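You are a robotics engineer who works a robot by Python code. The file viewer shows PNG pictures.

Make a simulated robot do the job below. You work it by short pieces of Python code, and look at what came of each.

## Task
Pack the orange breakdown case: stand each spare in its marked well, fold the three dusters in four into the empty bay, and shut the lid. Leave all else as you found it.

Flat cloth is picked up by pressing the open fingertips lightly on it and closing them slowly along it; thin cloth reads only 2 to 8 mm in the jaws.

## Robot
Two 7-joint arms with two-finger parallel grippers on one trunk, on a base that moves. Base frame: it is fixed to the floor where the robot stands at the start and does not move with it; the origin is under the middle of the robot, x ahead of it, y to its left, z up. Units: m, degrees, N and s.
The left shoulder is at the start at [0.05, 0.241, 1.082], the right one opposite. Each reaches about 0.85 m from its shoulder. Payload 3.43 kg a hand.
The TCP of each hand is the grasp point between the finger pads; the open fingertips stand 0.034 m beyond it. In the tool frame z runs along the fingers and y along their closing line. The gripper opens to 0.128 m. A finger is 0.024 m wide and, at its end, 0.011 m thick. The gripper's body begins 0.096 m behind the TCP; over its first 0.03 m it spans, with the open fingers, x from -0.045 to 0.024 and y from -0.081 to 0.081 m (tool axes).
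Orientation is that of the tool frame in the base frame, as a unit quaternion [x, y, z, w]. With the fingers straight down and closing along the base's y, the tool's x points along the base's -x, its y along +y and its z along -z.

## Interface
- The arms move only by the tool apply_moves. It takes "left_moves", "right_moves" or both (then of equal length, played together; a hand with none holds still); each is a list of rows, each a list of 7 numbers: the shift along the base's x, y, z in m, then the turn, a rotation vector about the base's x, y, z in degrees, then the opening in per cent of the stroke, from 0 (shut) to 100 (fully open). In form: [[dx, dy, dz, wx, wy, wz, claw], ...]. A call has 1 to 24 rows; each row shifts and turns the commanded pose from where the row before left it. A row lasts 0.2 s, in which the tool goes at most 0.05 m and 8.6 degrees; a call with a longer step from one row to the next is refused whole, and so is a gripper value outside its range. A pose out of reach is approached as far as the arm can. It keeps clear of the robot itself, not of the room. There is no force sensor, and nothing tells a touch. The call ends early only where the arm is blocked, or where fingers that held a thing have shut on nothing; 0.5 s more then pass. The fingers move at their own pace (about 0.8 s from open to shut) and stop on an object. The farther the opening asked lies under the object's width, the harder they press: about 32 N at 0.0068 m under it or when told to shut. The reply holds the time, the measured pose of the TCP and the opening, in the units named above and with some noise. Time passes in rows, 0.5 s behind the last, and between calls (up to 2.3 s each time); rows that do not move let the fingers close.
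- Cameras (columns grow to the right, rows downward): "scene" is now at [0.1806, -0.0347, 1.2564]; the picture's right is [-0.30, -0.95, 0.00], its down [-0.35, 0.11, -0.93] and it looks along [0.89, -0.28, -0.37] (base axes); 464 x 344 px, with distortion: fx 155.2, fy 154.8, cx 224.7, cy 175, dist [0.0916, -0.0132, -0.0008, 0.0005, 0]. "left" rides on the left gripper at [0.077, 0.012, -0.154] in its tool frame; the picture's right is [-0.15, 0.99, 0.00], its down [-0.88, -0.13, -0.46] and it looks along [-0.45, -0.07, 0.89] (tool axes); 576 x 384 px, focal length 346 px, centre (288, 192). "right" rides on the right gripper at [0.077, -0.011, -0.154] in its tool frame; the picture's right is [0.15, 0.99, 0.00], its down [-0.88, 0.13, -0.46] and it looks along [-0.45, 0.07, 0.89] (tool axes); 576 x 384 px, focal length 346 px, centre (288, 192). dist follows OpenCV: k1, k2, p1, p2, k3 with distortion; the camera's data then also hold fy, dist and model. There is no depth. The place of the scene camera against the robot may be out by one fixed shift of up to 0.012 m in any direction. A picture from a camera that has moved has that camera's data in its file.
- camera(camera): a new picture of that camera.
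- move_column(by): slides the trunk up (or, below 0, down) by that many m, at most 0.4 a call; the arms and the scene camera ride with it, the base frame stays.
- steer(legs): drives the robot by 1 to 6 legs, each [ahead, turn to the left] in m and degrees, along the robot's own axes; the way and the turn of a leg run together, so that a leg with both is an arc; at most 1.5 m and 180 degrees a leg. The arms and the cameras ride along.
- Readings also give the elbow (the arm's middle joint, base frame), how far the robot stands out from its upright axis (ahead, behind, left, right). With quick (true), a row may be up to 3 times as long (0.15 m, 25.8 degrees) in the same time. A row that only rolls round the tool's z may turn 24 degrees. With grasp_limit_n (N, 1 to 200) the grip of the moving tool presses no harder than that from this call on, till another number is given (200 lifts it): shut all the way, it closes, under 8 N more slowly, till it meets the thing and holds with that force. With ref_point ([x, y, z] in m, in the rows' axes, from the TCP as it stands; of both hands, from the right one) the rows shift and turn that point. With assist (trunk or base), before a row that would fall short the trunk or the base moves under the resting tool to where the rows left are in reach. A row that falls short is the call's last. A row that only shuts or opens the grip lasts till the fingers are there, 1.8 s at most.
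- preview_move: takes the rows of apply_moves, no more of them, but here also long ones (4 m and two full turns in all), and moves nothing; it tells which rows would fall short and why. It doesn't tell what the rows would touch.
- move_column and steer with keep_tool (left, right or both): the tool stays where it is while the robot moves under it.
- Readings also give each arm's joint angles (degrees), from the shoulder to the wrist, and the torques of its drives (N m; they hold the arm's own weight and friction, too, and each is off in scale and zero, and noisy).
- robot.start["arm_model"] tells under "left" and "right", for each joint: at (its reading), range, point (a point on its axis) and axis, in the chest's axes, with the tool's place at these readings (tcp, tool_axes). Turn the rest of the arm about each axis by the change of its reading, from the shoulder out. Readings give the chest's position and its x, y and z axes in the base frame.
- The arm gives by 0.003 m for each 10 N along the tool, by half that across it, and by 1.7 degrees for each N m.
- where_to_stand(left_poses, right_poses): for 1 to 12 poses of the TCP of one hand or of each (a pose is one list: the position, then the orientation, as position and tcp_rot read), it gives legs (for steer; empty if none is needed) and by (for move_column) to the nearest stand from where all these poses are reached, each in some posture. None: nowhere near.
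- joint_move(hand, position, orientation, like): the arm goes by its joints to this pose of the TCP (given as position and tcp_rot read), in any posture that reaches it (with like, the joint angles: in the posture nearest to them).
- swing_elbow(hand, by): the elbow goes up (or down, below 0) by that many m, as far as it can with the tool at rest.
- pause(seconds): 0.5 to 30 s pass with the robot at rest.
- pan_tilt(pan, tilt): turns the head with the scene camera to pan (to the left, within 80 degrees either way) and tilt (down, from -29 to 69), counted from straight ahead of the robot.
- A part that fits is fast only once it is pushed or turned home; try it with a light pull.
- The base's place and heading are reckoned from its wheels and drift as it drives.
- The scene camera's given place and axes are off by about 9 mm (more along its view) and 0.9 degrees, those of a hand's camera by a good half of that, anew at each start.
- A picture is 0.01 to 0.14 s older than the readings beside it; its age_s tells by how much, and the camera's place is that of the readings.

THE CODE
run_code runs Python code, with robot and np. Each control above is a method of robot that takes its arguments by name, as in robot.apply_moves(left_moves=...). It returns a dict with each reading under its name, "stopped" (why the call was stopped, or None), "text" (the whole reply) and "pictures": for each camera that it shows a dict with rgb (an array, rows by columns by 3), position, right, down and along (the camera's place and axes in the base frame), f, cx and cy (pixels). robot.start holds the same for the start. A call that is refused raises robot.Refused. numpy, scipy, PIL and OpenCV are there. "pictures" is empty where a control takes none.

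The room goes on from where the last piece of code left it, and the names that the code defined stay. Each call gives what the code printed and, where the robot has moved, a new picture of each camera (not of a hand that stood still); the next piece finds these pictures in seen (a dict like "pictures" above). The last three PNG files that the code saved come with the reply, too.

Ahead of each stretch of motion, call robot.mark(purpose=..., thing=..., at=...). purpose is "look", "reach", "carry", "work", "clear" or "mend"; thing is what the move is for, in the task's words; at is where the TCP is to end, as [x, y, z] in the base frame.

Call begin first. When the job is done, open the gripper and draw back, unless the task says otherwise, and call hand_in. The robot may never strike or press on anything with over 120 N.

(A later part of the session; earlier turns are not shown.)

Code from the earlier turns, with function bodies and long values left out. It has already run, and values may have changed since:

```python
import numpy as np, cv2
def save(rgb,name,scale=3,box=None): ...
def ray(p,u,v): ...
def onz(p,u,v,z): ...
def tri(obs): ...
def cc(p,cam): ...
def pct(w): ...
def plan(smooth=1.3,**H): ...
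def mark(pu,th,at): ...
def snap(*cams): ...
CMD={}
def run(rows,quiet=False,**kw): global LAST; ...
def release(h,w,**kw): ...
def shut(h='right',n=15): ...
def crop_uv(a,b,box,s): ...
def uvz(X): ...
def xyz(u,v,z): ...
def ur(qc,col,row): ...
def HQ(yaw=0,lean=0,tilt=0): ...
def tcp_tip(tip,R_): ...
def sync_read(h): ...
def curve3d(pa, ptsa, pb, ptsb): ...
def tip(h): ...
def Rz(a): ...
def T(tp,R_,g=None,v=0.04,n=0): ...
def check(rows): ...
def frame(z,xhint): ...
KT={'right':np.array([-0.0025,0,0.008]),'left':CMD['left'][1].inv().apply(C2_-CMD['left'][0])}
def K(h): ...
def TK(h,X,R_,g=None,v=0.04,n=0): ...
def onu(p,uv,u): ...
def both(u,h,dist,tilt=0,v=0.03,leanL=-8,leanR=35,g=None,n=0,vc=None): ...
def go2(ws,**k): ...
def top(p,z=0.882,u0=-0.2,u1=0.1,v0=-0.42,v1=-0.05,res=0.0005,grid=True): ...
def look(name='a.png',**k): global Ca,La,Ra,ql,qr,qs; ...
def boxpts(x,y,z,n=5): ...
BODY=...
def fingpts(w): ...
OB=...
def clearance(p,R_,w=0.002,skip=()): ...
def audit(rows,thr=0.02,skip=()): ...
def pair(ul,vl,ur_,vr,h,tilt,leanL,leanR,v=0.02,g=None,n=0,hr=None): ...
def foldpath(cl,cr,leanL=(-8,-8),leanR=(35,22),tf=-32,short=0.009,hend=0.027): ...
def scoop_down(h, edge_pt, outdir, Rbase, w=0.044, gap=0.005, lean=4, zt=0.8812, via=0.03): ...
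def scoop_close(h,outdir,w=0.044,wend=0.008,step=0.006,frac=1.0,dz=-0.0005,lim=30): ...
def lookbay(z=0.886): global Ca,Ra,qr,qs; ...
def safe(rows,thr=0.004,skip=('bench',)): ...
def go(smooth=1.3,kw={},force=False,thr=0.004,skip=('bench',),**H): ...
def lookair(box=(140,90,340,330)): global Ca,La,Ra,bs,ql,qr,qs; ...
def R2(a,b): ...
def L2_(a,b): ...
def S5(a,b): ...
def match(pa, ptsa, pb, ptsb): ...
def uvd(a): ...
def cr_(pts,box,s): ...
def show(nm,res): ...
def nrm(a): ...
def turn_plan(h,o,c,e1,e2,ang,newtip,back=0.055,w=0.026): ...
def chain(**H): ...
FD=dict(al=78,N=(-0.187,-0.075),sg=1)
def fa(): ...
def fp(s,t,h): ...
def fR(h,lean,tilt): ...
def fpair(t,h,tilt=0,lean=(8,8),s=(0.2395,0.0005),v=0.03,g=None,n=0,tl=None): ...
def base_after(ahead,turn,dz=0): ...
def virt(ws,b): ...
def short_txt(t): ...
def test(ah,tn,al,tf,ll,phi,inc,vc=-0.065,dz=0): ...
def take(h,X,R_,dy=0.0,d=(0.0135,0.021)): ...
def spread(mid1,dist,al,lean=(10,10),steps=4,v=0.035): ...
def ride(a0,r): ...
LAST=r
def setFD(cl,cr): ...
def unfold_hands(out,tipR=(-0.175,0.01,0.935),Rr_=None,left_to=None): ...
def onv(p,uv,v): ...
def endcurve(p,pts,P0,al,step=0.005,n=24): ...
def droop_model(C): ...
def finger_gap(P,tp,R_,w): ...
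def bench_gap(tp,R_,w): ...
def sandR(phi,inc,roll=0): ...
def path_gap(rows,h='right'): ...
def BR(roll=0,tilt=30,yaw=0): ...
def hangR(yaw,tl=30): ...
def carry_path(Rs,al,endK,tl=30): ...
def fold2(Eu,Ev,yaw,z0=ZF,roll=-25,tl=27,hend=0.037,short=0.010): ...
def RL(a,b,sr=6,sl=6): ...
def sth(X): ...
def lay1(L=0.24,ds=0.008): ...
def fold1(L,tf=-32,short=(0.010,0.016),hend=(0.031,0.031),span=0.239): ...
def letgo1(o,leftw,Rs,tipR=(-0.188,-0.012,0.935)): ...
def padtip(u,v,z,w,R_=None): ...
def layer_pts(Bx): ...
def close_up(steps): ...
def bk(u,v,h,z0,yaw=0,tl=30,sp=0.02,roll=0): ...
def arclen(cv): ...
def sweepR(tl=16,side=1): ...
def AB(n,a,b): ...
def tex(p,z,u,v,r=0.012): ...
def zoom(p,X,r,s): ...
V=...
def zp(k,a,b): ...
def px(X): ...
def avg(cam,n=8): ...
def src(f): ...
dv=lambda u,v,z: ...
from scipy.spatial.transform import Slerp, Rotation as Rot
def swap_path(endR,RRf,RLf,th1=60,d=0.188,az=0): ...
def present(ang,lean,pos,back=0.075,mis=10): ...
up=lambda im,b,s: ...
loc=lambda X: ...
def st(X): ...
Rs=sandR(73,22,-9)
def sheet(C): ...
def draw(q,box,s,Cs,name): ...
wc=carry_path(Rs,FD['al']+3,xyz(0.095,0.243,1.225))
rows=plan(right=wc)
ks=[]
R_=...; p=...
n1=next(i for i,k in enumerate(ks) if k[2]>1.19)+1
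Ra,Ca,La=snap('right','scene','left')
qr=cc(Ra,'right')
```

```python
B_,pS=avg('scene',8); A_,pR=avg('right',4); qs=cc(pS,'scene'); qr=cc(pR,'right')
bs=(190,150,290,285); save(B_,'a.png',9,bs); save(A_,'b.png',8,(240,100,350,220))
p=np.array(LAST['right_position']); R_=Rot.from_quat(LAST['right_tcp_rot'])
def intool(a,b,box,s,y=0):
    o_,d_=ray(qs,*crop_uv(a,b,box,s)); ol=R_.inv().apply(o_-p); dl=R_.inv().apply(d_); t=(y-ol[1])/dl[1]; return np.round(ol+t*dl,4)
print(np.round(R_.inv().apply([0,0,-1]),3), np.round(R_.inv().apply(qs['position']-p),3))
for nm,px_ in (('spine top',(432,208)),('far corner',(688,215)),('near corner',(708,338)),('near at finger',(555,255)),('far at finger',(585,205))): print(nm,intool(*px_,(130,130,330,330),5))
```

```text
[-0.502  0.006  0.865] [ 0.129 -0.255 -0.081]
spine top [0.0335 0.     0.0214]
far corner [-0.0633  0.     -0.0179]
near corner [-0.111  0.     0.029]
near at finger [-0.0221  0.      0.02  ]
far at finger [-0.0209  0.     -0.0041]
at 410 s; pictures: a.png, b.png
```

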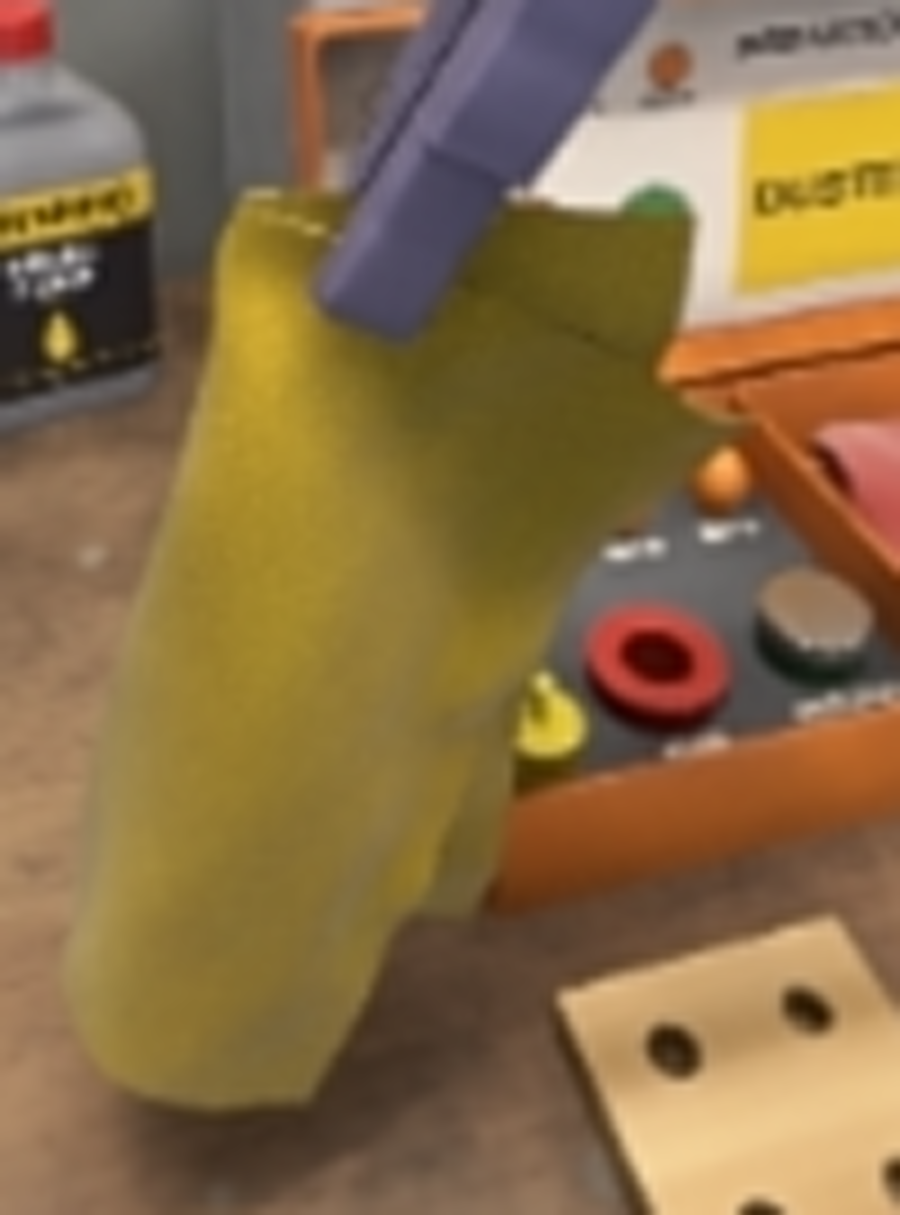

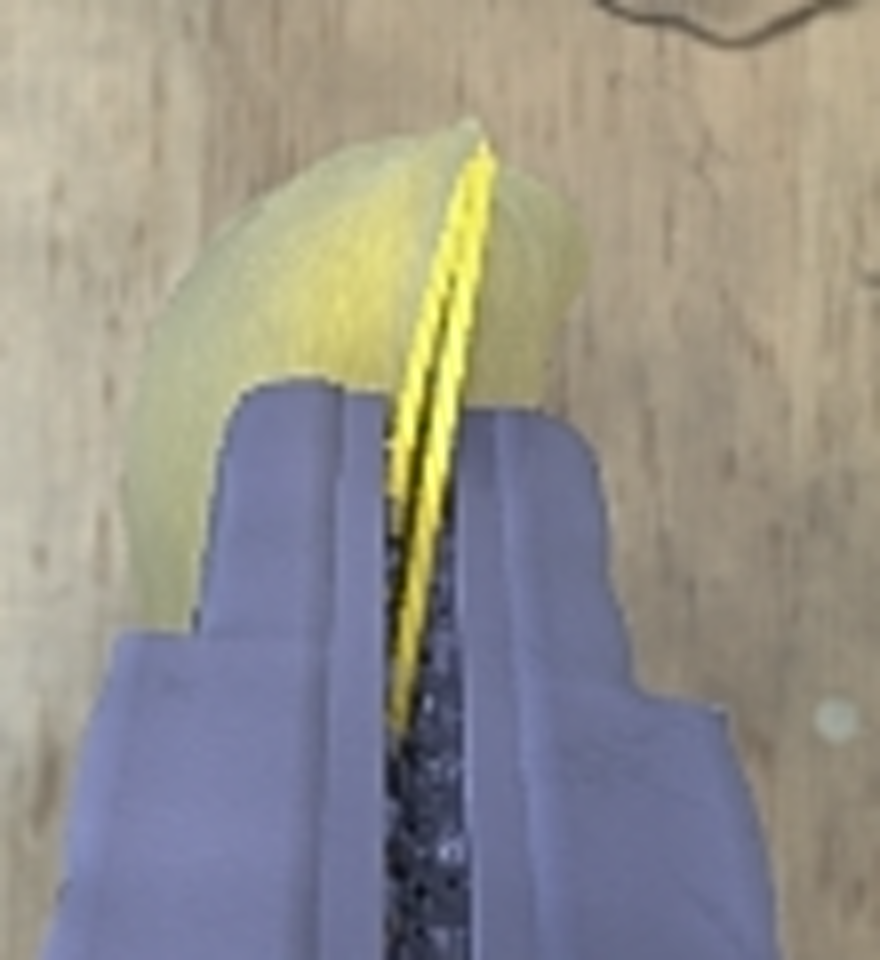

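```python
def onsph(q,uv,C,rad):
    o_,d_=ray(q,*uv); d_=d_/np.linalg.norm(d_); b=(C-o_)@d_; D=b*b-((C-o_)@(C-o_)-rad*rad)
    return [o_+d_*(b+s*np.sqrt(D)) for s in (-1,1)] if D>0 else []
g=p+R_.apply([-0.01,0,0.034]); print('grip',np.round(uvz(g),3))
for nm,px_,rads in (('B1',(315,1100),(0.235,0.245)),('B2',(475,915),(0.21,0.222)),('spine',(72,1000),(0.22,0.23))):
    for rad in rads: print(nm,rad,[np.round(uvz(x),3) for x in onsph(qs,crop_uv(*px_,bs,9),g,rad)][-1:])
for nm,px_,C,rad in (('C1',(742,425),p+R_.apply([-0.012,0,0.02]),0.075),('C2',(693,215),p+R_.apply([-0.012,0,0.0]),0.07)):
    print(nm,[(np.round(uvz(x),3),np.round(R_.inv().apply(x-p),3)) for x in onsph(qs,crop_uv(*px_,bs,9),C,rad)])
for nm,px_ in (('spine top',(243,192)),('near +x',(335,236)),('far +x',(345,196)),('near -x',(465,288)),('near -x2',(560,325)),('far -x',(510,198)),('far -x2',(600,213))): print(nm,intool(*px_,bs,9))
```

```text
grip [-0.04  -0.056  1.172]
B1 0.235 [array([-0.073, -0.083,  0.941])]
B1 0.245 [array([-0.067, -0.081,  0.93 ])]
B2 0.21 [array([-0.05 , -0.028,  0.964])]
B2 0.222 [array([-0.043, -0.024,  0.952])]
spine 0.22 [array([-0.046, -0.143,  0.97 ])]
spine 0.23 [array([-0.038, -0.143,  0.959])]
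C1 [(array([-0.101, -0.004,  1.174]), array([-0.059, -0.056,  0.004])), (array([-0.085,  0.009,  1.159]), array([-0.076, -0.038,  0.011]))]
C2 [(array([-0.106, -0.023,  1.226]), array([-0.016, -0.062, -0.032])), (array([-0.028,  0.027,  1.176]), array([-0.078,  0.02 , -0.011]))]
spine top [0.0329 0.     0.0204]
near +x [0.0096 0.     0.0217]
far +x [0.0125 0.     0.0124]
near -x [-0.0245  0.      0.0214]
near -x2 [-0.0511  0.      0.021 ]
far -x [-0.0214  0.     -0.002 ]
far -x2 [-0.0426  0.     -0.0073]
at 410 s; pictures: none, as the robot has not moved
```

```python
print(list(V.keys()))
pics={k:v for k,v in globals().items() if isinstance(v,dict) and 'rgb' in v}
print({k:(v['rgb'].shape[1],np.round(uvz(np.array(v['position'])),2).tolist()) for k,v in pics.items()})
import glob,os; print([(f,os.path.getsize(f)) for f in glob.glob('*.png')][:50])
for px_ in ((68,960),(78,1030),(110,1075),(160,1098),(230,1106),(315,1100)):
    print(px_,[np.round(uvz(onsph(qs,crop_uv(*px_,bs,9),g,rad)[-1]),3) for rad in (0.222,0.235)])
for px_ in ((125,470),(150,330),(210,250),(300,170),(400,135),(560,200),(588,250),(548,350),(150,625)):
    print('R',px_,[np.round(uvz(onz(qr,*crop_uv(*px_,(240,100,350,220),8),z)),3) for z in (0.95,1.05)])
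```

```text
['Lred', 'Lred2', 'La2', 'Ra1', 'ql', 'L3', 'Y1', 'Y2', 'Y3', 'Y4', 'Y5', 'Y6', 'Y7', 'Y8', 'Y9']
{'L0': (576, [-0.3, -0.01, 1.42]), 'C0': (464, [-0.44, 0.18, 1.26]), 'q': (576, [-0.1, -0.07, 1.34]), 'L2': (576, [-0.2, -0.32, 1.42]), 'C3': (464, [-0.3, -0.12, 1.22]), 'L3': (576, [-0.11, -0.32, 1.42]), 'R3': (576, [-0.14, 0.03, 1.39]), 'R4': (576, [-0.13, 0.19, 1.21]), 'Rc': (576, [0.05, 0.08, 1.12]), 'Rc3': (576, [-0.14, 0.03, 1.39]), 'R5': (576, [-0.14, 0.24, 1.09]), 'R6': (576, [-0.14, 0.24, 1.09]), 'R4c': (576, [-0.14, 0.19, 1.21]), 'R7': (576, [-0.02, 0.09, 1.12]), 'R8': (576, [-0.02, 0.09, 1.09]), 'R9': (576, [-0.15, 0.31, 1.12]), 'R10': (576, [-0.15, 0.31, 1.12]), 'R11': (576, [-0.14, 0.09, 1.12]), 'R11c': (576, [-0.15, 0.09, 1.12]), 'R12': (576, [0.07, 0.04, 1.15]), 'C4': (464, [-0.3, -0.12, 1.22]), 'Cc': (464, [-0.29, -0.12, 1.21]), 'C2c': (464, [-0.38, -0.19, 1.19]), 'R7c': (576, [-0.02, 0.09, 1.12]), 'qc': (576, [0.07, 0.04, 1.15]), 'R3c': (576, [-0.14, 0.03, 1.39]), 'C3c': (464, [-0.29, -0.12, 1.21]), 'L3c': (576, [-0.12, -0.32, 1.42]), 'q3': (576, [-0.14, 0.03, 1.39]), 'q2': (576, [-0.23, 0.03, 1.39]), 'q0': (576, [-0.3, -0.01, 1.42]), 'ql2': (576, [-0.2, -0.32, 1.42]), 'q12': (576, [0.07, 0.04, 1.15]), 'ql3': (576, [-0.12, -0.32, 1.42]), 'Ra': (576, [-0.05, -0.04, 1.38]), 'La': (576, [-0.01, -0.32, 1.3]), 'Ca': (464, [-0.3, -0.13, 1.35]), 'Rb': (576, [-0.03, -0.18, 1.04]), 'Rb2': (576, [-0.03, -0.18, 1.04]), 'Lb': (576, [-0.02, -0.37, 1.18]), 'qr': (576, [-0.05, -0.04, 1.38]), 'ql': (576, [-0.01, -0.31, 1.3]), 'qs': (464, [-0.29, -0.14, 1.34]), 'Lb2': (576, [-0.02, -0.37, 1.18]), 'Cb2': (464, [-0.27, -0.17, 1.24]), 'Lred': (576, [0.06, -0.29, 1.19]), 'Lred2': (576, [0.06, -0.29, 1.3]), 'Rprev': (576, [-0.01, 0.21, 1.16]), 'Ra2': (576, [-0.04, 0.07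, 1.31]), 'La2': (576, [-0.03, -0.26, 1.44]), 'qr0': (576, [-0.06, -0.16, 1.35]), 'ql0': (576, [-0.01, -0.24, 1.35]), 'qs1': (464, [-0.29, -0.14, 1.34]), 'Ra1': (576, [-0.04, 0.07, 1.31]), 'qrA': (576, [-0.32, 0.09, 1.05]), 'Lyel': (576, [0.05, -0.35, 1.2]), 'qrB': (576, [0.01, 0.18, 1.25]), 'qrC': (576, [0.13, 0.19, 1.09]), 'pL': (576, [-0.02, -0.15, 1.35]), 'pS': (464, [-0.3, -0.13, 1.35]), 'pR': (576, [-0.05, -0.04, 1.38])}
[('a.png', 581478), ('c.png', 836315), ('b.png', 461377)]
(68, 960) [array([-0.033, -0.143,  0.968]), array([-0.023, -0.143,  0.954])]
(78, 1030) [array([-0.053, -0.142,  0.968]), array([-0.044, -0.142,  0.953])]
(110, 1075) [array([-0.066, -0.136,  0.966]), array([-0.057, -0.136,  0.951])]
(160, 1098) [array([-0.073, -0.124,  0.963]), array([-0.065, -0.124,  0.948])]
(230, 1106) [array([-0.078, -0.107,  0.959]), array([-0.07 , -0.106,  0.944])]
(315, 1100) [array([-0.081, -0.085,  0.956]), array([-0.073, -0.083,  0.941])]
R (125, 470) [array([-0.066, -0.1  ,  0.95 ]), array([-0.063, -0.087,  1.05 ])]
R (150, 330) [array([-0.063, -0.122,  0.95 ]), array([-0.06 , -0.104,  1.05 ])]
R (210, 250) [array([-0.054, -0.135,  0.95 ]), array([-0.054, -0.114,  1.05 ])]
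R (300, 170) [array([-0.041, -0.149,  0.95 ]), array([-0.043, -0.124,  1.05 ])]
R (400, 135) [array([-0.026, -0.155,  0.95 ]), array([-0.031, -0.129,  1.05 ])]
R (560, 200) [array([ 0.   , -0.146,  0.95 ]), array([-0.012, -0.122,  1.05 ])]
R (588, 250) [array([ 0.005, -0.139,  0.95 ]), array([-0.008, -0.116,  1.05 ])]
R (548, 350) [array([-0.001, -0.122,  0.95 ]), array([-0.012, -0.104,  1.05 ])]
R (150, 625) [array([-0.061, -0.076,  0.95 ]), array([-0.059, -0.068,  1.05 ])]
at 410 s; pictures: none, as the robot has not moved
```

```python
B2=xyz(-0.045,-0.025,0.955); e2=nrm(dv(0.41,-0.91,0.04)); e1=nrm(dv(0,0.04,1))
t0=tip('right'); R0=CMD['right'][1]; print(np.round(uvz(t0),3),np.round(uvd(R0.apply([1,0,0])),2))
def present2(ang,pos,back=0.08,w=0.026):
    Gn=xyz(*pos)+Rz(ang).apply(B2-t0)
    Ro=frame(Rz(ang).apply(e2),Rz(ang).apply(e1))
    tg=Gn+Ro.apply([0.0135,0,0.021-back])
    sl=Slerp([0,1],Rot.concatenate([CMD['left'][1],Ro]))
    wr=[T(t0+(xyz(*pos)-t0)*s,Rz(ang*s)*R0,v=.03) for s in (0.5,1)]
    wl=[T(xyz(-0.04,-0.27,1.07),sl(0.55),g=pct(w),v=.03),T(tg,Ro,v=.03)]
    return wl,wr,Gn,Ro
for ang,pos in ((-145,(-0.02,-0.065,1.24)),(-145,(-0.03,-0.06,1.255)),(-135,(-0.02,-0.06,1.255))):
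    wl,wr,Gn,Ro=present2(ang,pos)
    rows=plan(left=wl,right=wr)
    print(ang,pos,np.round(uvz(Gn),3),np.round(uvd(Ro.apply([0,0,1])),2),len(rows['left'])); print(check(rows)); audit(rows,thr=0.05)
```

```text
[-0.042 -0.065  1.178] [ 0.07 -0.86  0.5 ]
-145 (-0.02, -0.065, 1.24) [-0.04  -0.099  1.017] [0.19 0.98 0.04] 20
every row is in reach
left 20 {'visebody': (0.0019, 18), 'visejaw': (-0.0127, 18)}
right 20 {}
-145 (-0.03, -0.06, 1.255) [-0.05  -0.094  1.032] [0.19 0.98 0.04] 20
every row is in reach
left 20 {'visebody': (0.0134, 19), 'visejaw': (-0.0126, 18)}
right 20 {}
-135 (-0.02, -0.06, 1.255) [-0.046 -0.09   1.032] [0.35 0.93 0.04] 19
every row is in reach
left 19 {'visebody': (0.0281, 17), 'visejaw': (-0.0023, 18)}
right 19 {}
at 410 s; pictures: scene
```

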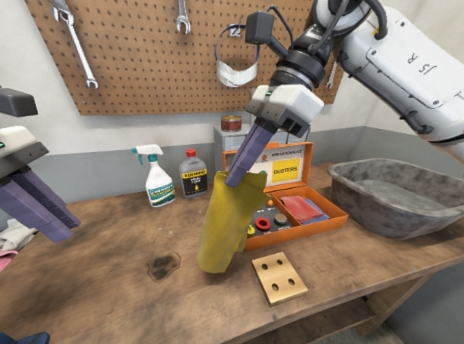

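```python
e2=nrm(dv(0.41,-0.91,-0.07)); e1=nrm(dv(0,-0.07,1))
def present2(ang,pos,back=0.08,w=0.026):
    Gn=xyz(*pos)+Rz(ang).apply(B2-t0)
    Ro=frame(Rz(ang).apply(e2),Rz(ang).apply(e1))
    tg=Gn+Ro.apply([0.0135,0,0.021-back])
    sl=Slerp([0,1],Rot.concatenate([CMD['left'][1],Ro]))
    wr=[T(t0+(xyz(*pos)-t0)*s+np.array([0,0,0.015*(s<1)]),Rz(ang*s)*R0,v=.03) for s in (0.5,1)]
    wl=[T(xyz(-0.04,-0.22,1.085),sl(0.55),g=pct(w),v=.03),T(tg,Ro,v=.03)]
    return wl,wr,Gn,Ro
for ang,pos in ((-138,(-0.04,0.0,1.26)),(-135,(-0.03,-0.01,1.265)),(-130,(-0.03,-0.01,1.26))):
    wl,wr,Gn,Ro=present2(ang,pos)
    rows=plan(left=wl,right=wr)
    print(ang,pos,np.round(uvz(Gn),3),np.round(uvd(Ro.apply([0,0,1])),2),len(rows['left'])); print(check(rows)); audit(rows,thr=0.07)
print({k:v for k,v in OB.items() if 'vise' in k})
```

```text
-138 (-0.04, 0.0, 1.26) [-0.064 -0.032  1.037] [ 0.3   0.95 -0.07] 19
every row is in reach
left 19 {'visejaw': (0.0582, 17)}
right 19 {}
-135 (-0.03, -0.01, 1.265) [-0.056 -0.04   1.042] [ 0.35  0.93 -0.07] 19
every row is in reach
left 19 {'visejaw': (0.0586, 17)}
right 19 {}
-130 (-0.03, -0.01, 1.26) [-0.058 -0.038  1.037] [ 0.43  0.9  -0.07] 18
left hand would fall short: row 13, 14, 15, 16, 17 (row 13: joint 4 at its end (1 is at the shoulder); short by 0.007 m and 2.0 degrees; the last pose is in reach with the trunk moved by -0.25 m; with assist the robot looks for a place from which the rows are in reach)
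left 18 {'visejaw': (0.0681, 16)}
right 18 {}
{'visebase': ((-0.17, -0.04), (-0.63, -0.445), 0.905), 'visebody': ((-0.25, -0.035), (-0.62, -0.485), 0.975), 'visejaw': ((-0.21, -0.12), (-0.62, -0.46), 1.005)}
at 410 s; pictures: scene
```

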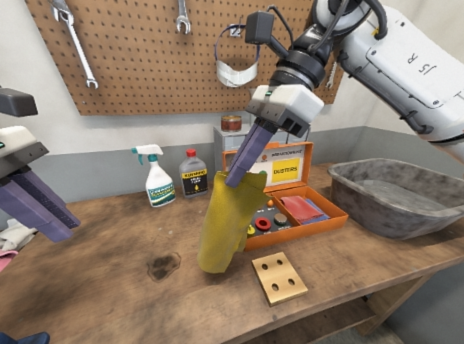

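```python
wl,wr,Gn,Ro=present2(-139,(-0.03,-0.005,1.265))
rows=plan(left=wl,right=wr); m=str(check(rows)); print(m,np.round(uvz(Gn),3)); audit(rows,thr=0.07)
if 'every row' in m:
    mark('mend','yellow duster: take a bottom corner to refold it',wl[-1]['p'])
    n=13
    run({h:r_[:n] for h,r_ in rows.items()})
    el=uvz(np.array(LAST['left_elbow'])); print('elbow',np.round(el,3))
    if el[2]>1.13:
        run({h:r_[n:] for h,r_ in rows.items()}); print('elbow',np.round(uvz(np.array(LAST['left_elbow'])),3))
    else: rest={h:r_[n:] for h,r_ in rows.items()}
```

```text
every row is in reach [-0.053 -0.037  1.042]
left 20 {'visejaw': (0.0551, 18)}
right 20 {}
left t 413.2 N 13 [0.6042 0.3123 1.094 ] err [-0.1 -0.3  2.2] w 0.0258 q [121.1, 79.8, -120.7, 135.6, -66.2, 25.0, -24.6] cz 1.1908
right t 413.2 N 13 [0.5968 0.132  1.2733] err [ 2.2  0.2 -1.9] w 0.0027 q [125.8, 21.8, -78.3, 94.7, -82.0, 100.1, 68.9] cz 1.1908
elbow [-0.238 -0.68   1.219]
left t 415.0 N 7 [0.5729 0.2335 1.0645] err [-0.2  0.4  2.8] w 0.0258 q [101.3, 61.2, -130.9, 138.2, -64.8, -27.8, -39.3] cz 1.1913
right t 415.0 N 7 [0.6042 0.1242 1.293 ] err [ 2.2  1.  -1.4] w 0.0025 q [144.1, 3.2, -106.0, 71.9, -65.2, 104.4, 99.7] cz 1.1913
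elbow [-0.153 -0.622  1.21 ]
at 415 s; pictures: scene, right, left
```

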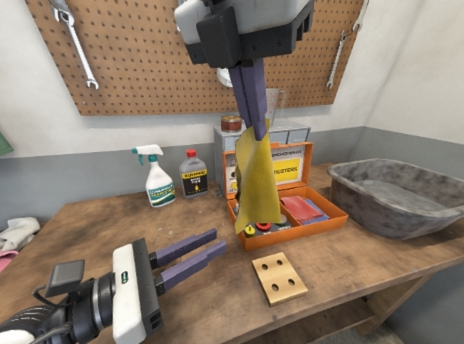

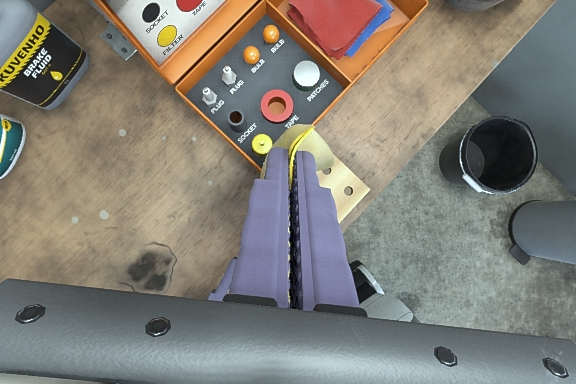

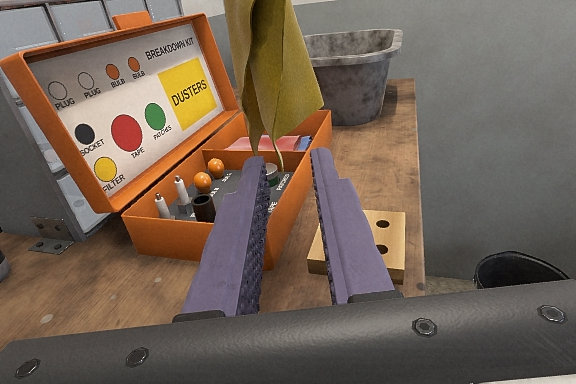

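```python
robot.pause(seconds=2.5)
A_,pL=avg('left',3); B_,pS=avg('scene',4); ql=cc(pL,'left'); qs=cc(pS,'scene')
bL=(210,20,340,200); bs=(205,110,300,255)
save(A_,'a.png',6,bL); save(B_,'b.png',8,bs)
```

```text
at 419 s; pictures: scene, a.png, b.png
```

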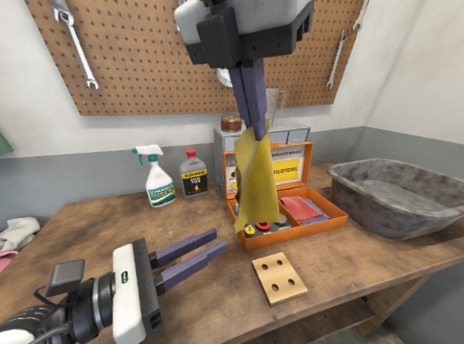

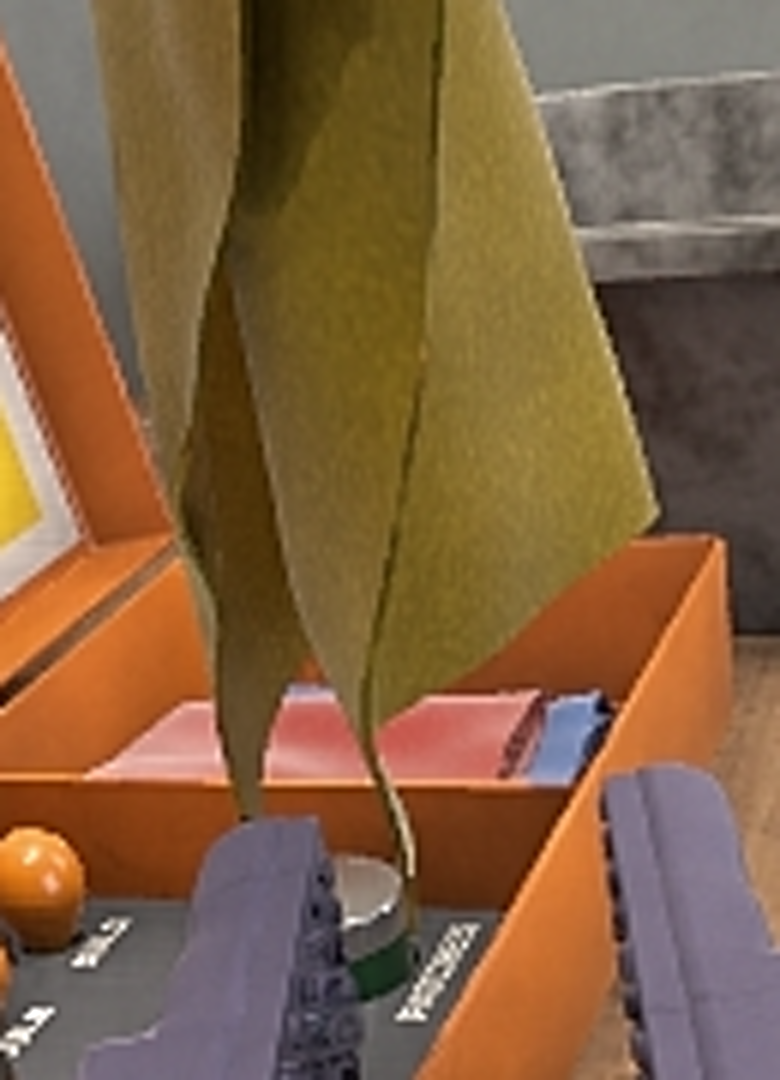

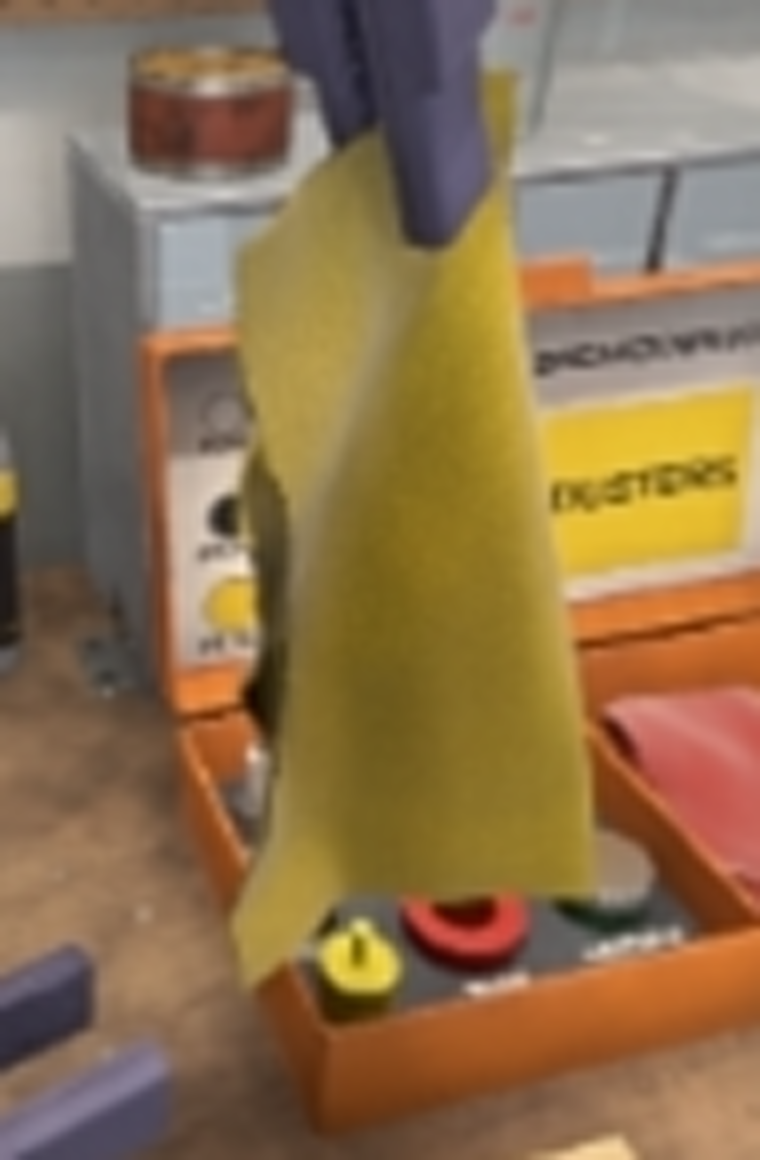

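```python
save(A_,'a.png',14,(255,125,305,190))
Xg,res=tri([(ql,*crop_uv(409,945,bL,6)),(qs,*crop_uv(248,992,bs,8))]); print(np.round(uvz(Xg),4),np.round(res,4), np.round(Ro.inv().apply(Xg-tip('left')),4))
for nm,pa,pb in (('bottom',[(409,945),(405,860),(380,770),(358,725),(370,728),(470,675),(560,600),(657,520)],[(248,992),(290,960),(320,930),(335,897),(460,895),(595,897)]),('side',[(409,945),(410,870),(395,810),(370,750),(368,680),(385,580),(410,450),(430,280)],[(248,992),(232,925),(255,860),(280,740),(290,600)])):
    C=curve3d(qs,cr_(pb,bs,8),ql,cr_(pa,bL,6)); print(nm); print(np.round([list(Ro.inv().apply(c[0]-Xg))+[c[1]] for c in C],4))
```

```text
[-0.0445 -0.0465  1.0324] [0.0011 0.0011] [-0.023  -0.0114  0.0532]
bottom
[[ 0.      0.      0.      0.0011]
 [ 0.0008 -0.0016  0.0176  0.    ]
 [ 0.0412  0.0239  0.0039  0.    ]
 [ 0.0219  0.0011  0.031   0.    ]
 [ 0.0218  0.0198  0.0653  0.    ]
 [-0.0706 -0.0179  0.1977  0.    ]]
side
[[ 0.      0.      0.      0.0011]
 [ 0.0283 -0.0003 -0.0075  0.    ]
 [ 0.0589  0.0079 -0.0079  0.    ]
 [ 0.0861  0.0086  0.0009  0.0085]
 [ 0.1005 -0.0009  0.0145  0.0267]]
at 419 s; pictures: a.png
```

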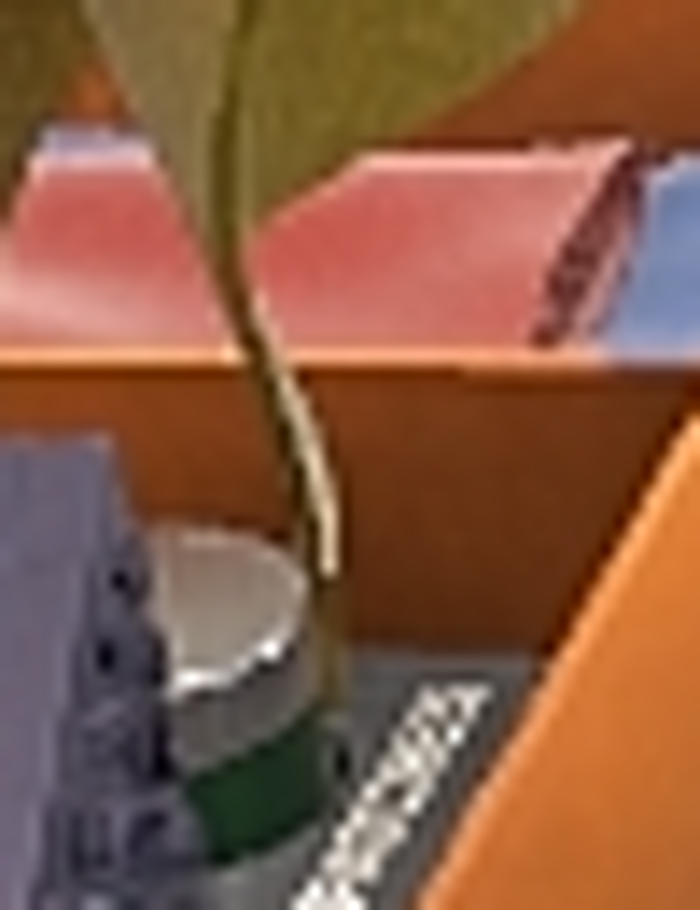

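```python
Xg,res=tri([(ql,278.4,176.2),(qs,*crop_uv(248,992,bs,8))])
Ro2=Ro*Rot.from_euler('y',7,degrees=True); print(np.round(uvd(Ro2.apply([0,0,1])),3),np.round(uvz(Xg),4))
tg=Xg+Ro2.apply([0.0135,0,0.021])
w=[T(tg-0.03*Ro2.apply([0,0,1]),Ro2,v=.02),T(tg,Ro2,v=.015)]
rows=plan(left=w); m=str(check(rows)); print(m); audit(rows,thr=0.07)
if 'every row' in m:
    mark('mend','yellow duster: take a bottom corner to refold it',w[-1]['p'])
    go(left=w); shut('left',30); KT['left']=np.array([-0.0135,0,0.013])
    print('elbow',np.round(uvz(np.array(LAST['left_elbow'])),3))
    lookair((170,100,350,320))
```

```text
[0.291 0.955 0.052] [-0.0453 -0.0468  1.0334]
every row is in reach
left 6 {'visejaw': (0.0587, 0)}
left t 420.8 N 6 [0.5973 0.1651 1.0484] err [ 0.1 -0.1  2.2] w 0.0258 q [86.5, 46.0, -119.9, 124.5, -67.7, -36.4, -37.6] cz 1.1916
left t 421.6 N 1 [0.5973 0.1652 1.0483] err [ 0.1 -0.   2.1] w 0.0019 q [86.5, 46.0, -119.9, 124.6, -67.7, -36.4, -37.7] cz 1.1916
elbow [-0.103 -0.555  1.168]
at 422 s; pictures: scene, left, a.png, b.png, c.png
```

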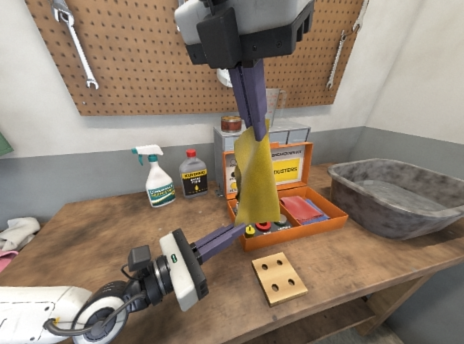

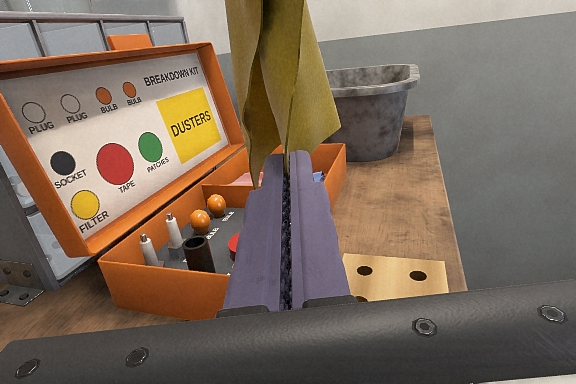

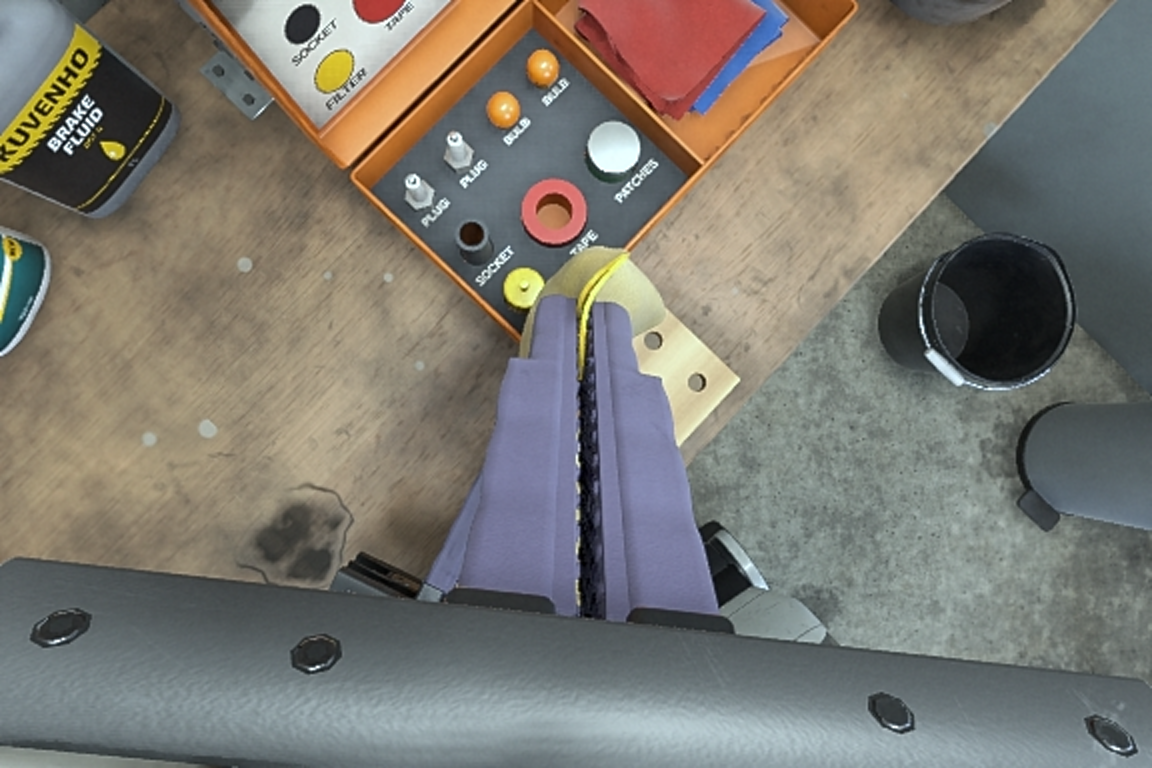

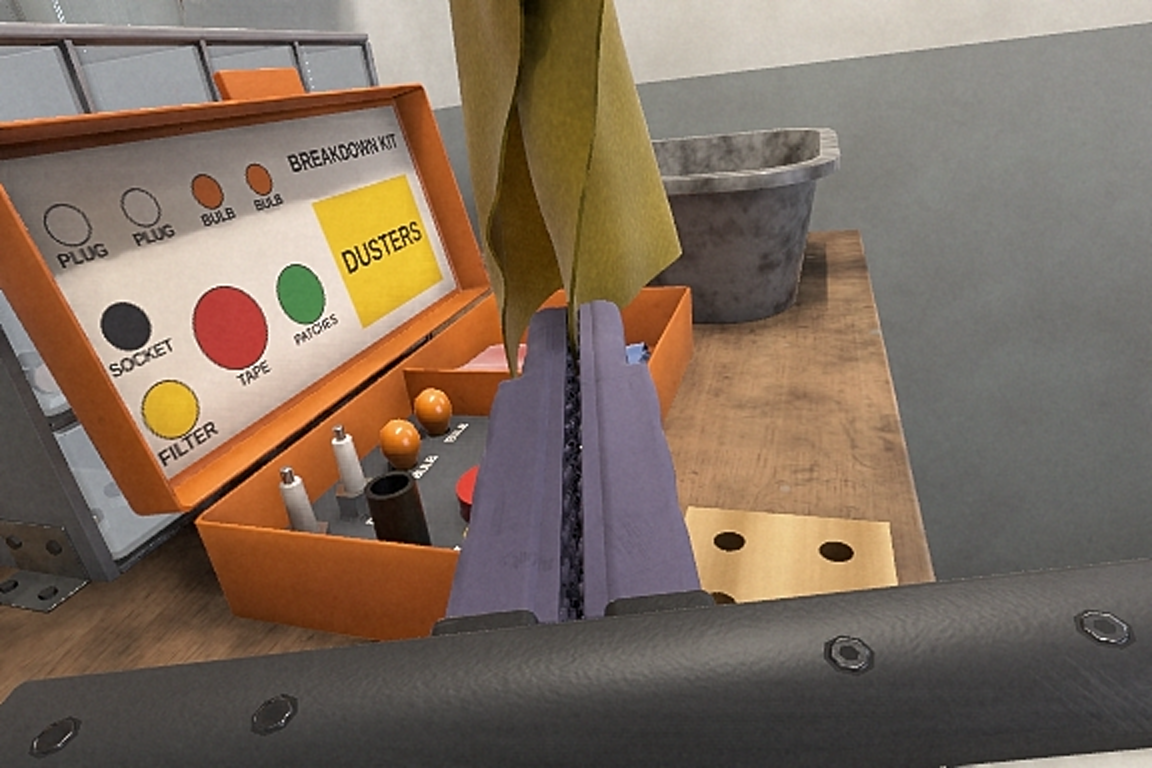

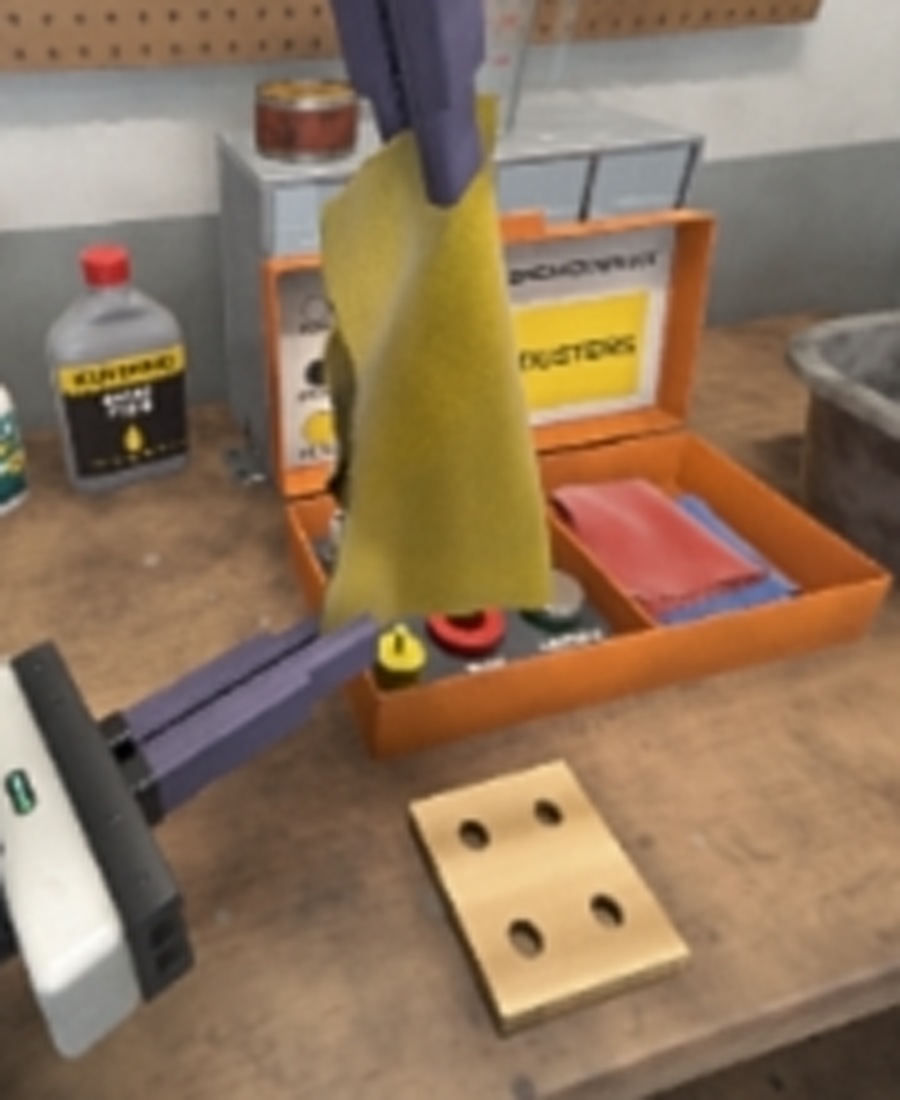

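```python
def swap2(topK,RLf,RRf,th1=-46,d=0.2):
    a,b=K('left'),K('right'); m0=(a+b)/2; d0=b-a; D0=np.linalg.norm(d0); ev=dv(0,1,0)
    dirf=ev*np.cos(np.radians(th1))+np.array([0,0,np.sin(np.radians(th1))]); m1=topK+dirf*d/2
    sl=Slerp([0,1],Rot.concatenate([CMD['left'][1],RLf])); sr=Slerp([0,1],Rot.concatenate([CMD['right'][1],RRf]))
    th0=np.degrees(np.arcsin(d0[2]/D0)); h0=nrm(d0*[1,1,0]); wl,wr=[],[]
    for s in (0.2,0.4,0.6,0.8,1.0):
        th=np.radians(th0+(th1-th0)*s); hh=nrm(h0*max(0,1-s*2.5)+ev*min(1,s*2.5))
        dd=(hh*np.cos(th)+np.array([0,0,np.sin(th)]))*(d+(D0-d)*max(0,1-s*2.5))
        m=m0+(m1-m0)*s+np.array([0,0,0.015*np.sin(np.pi*s)])
        wl.append(TK('left',m-dd/2,sl(s),v=.03)); wr.append(TK('right',m+dd/2,sr(s),v=.03))
    return wl,wr
print(np.linalg.norm(K('left')-K('right')))
RLf=Rz(-8)*HQ(90,20)
for zr,xr in (((0.2,-0.6,-0.78),(0.5,0.7,-0.4)),((0.1,-0.7,-0.7),(0.75,0.5,-0.4))):
    RRf=frame(dv(*zr),dv(*xr))
    wl,wr=swap2(xyz(-0.06,-0.25,1.245),RLf,RRf)
    rows=plan(left=wl,right=wr); print(len(rows['left']),check(rows)); audit(rows,thr=0.06)
def hand_pts(w): return w['p']+w['R'].apply(BODY)
from scipy.spatial import cKDTree
print([round(cKDTree(hand_pts(a)).query(hand_pts(b))[0].min(),3) for a,b in zip(wl,wr)])
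```

```text
0.2570189050377165
17 every row is in reach
left 17 {}
right 17 {}
17 every row is in reach
left 17 {}
right 17 {}
[np.float64(0.167), np.float64(0.118), np.float64(0.103), np.float64(0.084), np.float64(0.061)]
at 422 s; pictures: scene
```

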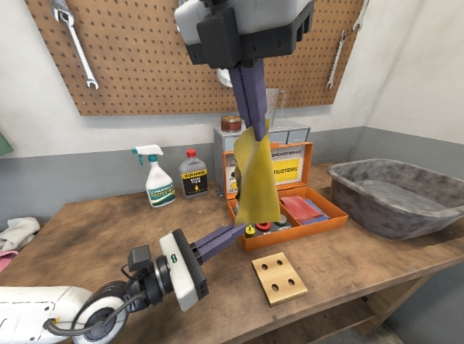

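```python
RRf=frame(dv(0.15,-0.65,-0.74),dv(0.62,0.6,-0.4))
wl,wr=swap2(xyz(-0.06,-0.25,1.248),RLf,RRf,th1=-42,d=0.21)
cl_=[round(float(cKDTree(hand_pts(a)).query(hand_pts(b))[0].min()),3) for a,b in zip(wl,wr)]
rows=plan(left=wl,right=wr); m=str(check(rows)); print(m,cl_)
if 'every row' in m and min(cl_)>0.05:
    mark('mend','yellow duster: hang it out from one corner',wl[-1]['p'])
    go(left=wl,right=wr)
    Cprev=snap('scene')[0]
    mark('clear','yellow duster',CMD['right'][0])
    release('right',0.026)
    save(Cprev['rgb'],'a.png',4,(60,100,300,330))
```

```text
every row is in reach [0.171, 0.125, 0.107, 0.086, 0.058]
left t 426.2 N 17 [0.6009 0.339  1.2583] err [0.2 0.3 2.7] w 0.0019 q [151.0, 14.2, -120.9, 83.3, -43.0, 108.4, -34.0] cz 1.1918
right t 426.2 N 17 [0.5866 0.1965 1.115 ] err [ 1.6  0.  -1.6] w 0.0025 q [110.6, 38.7, -97.3, 106.8, -53.8, 52.5, 99.9] cz 1.1918
at 427 s; pictures: scene, right, left, a.png
```

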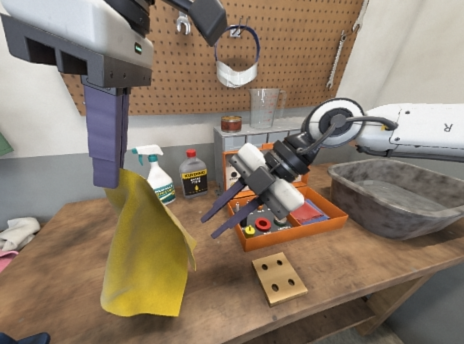

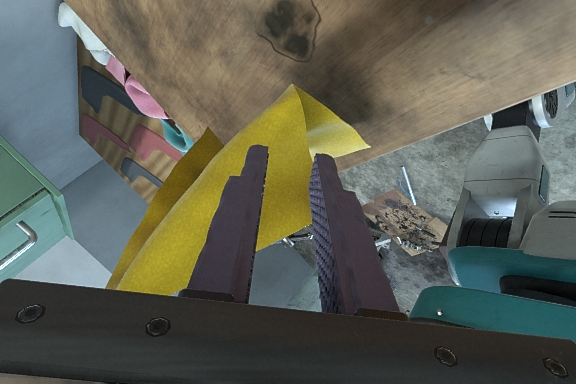

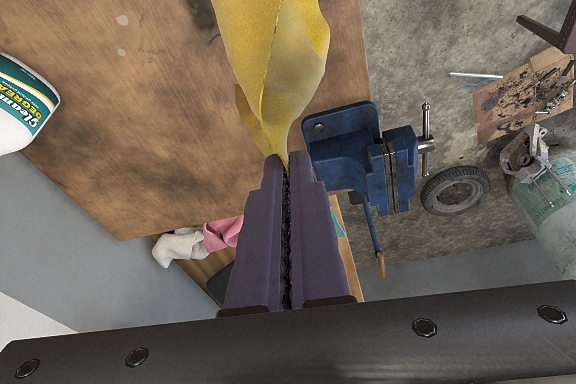

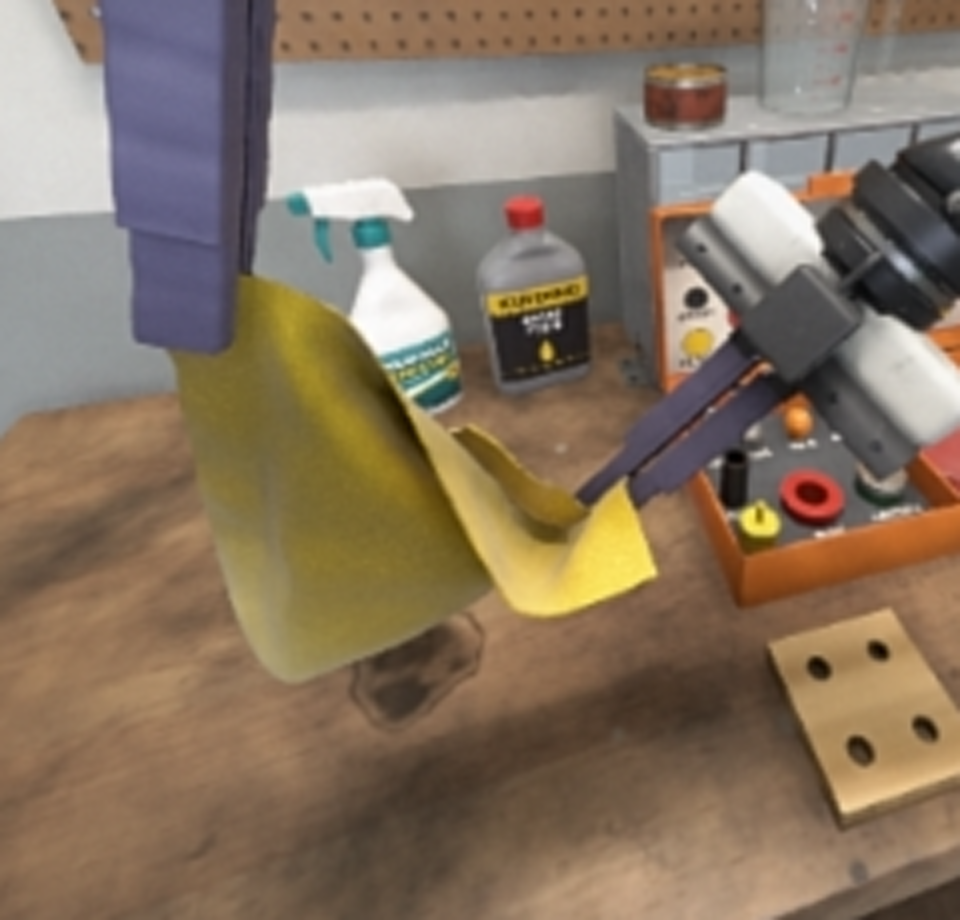

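```python
lookair((60,110,280,340))
```

```text
at 429 s; pictures: a.png, b.png, c.png
```

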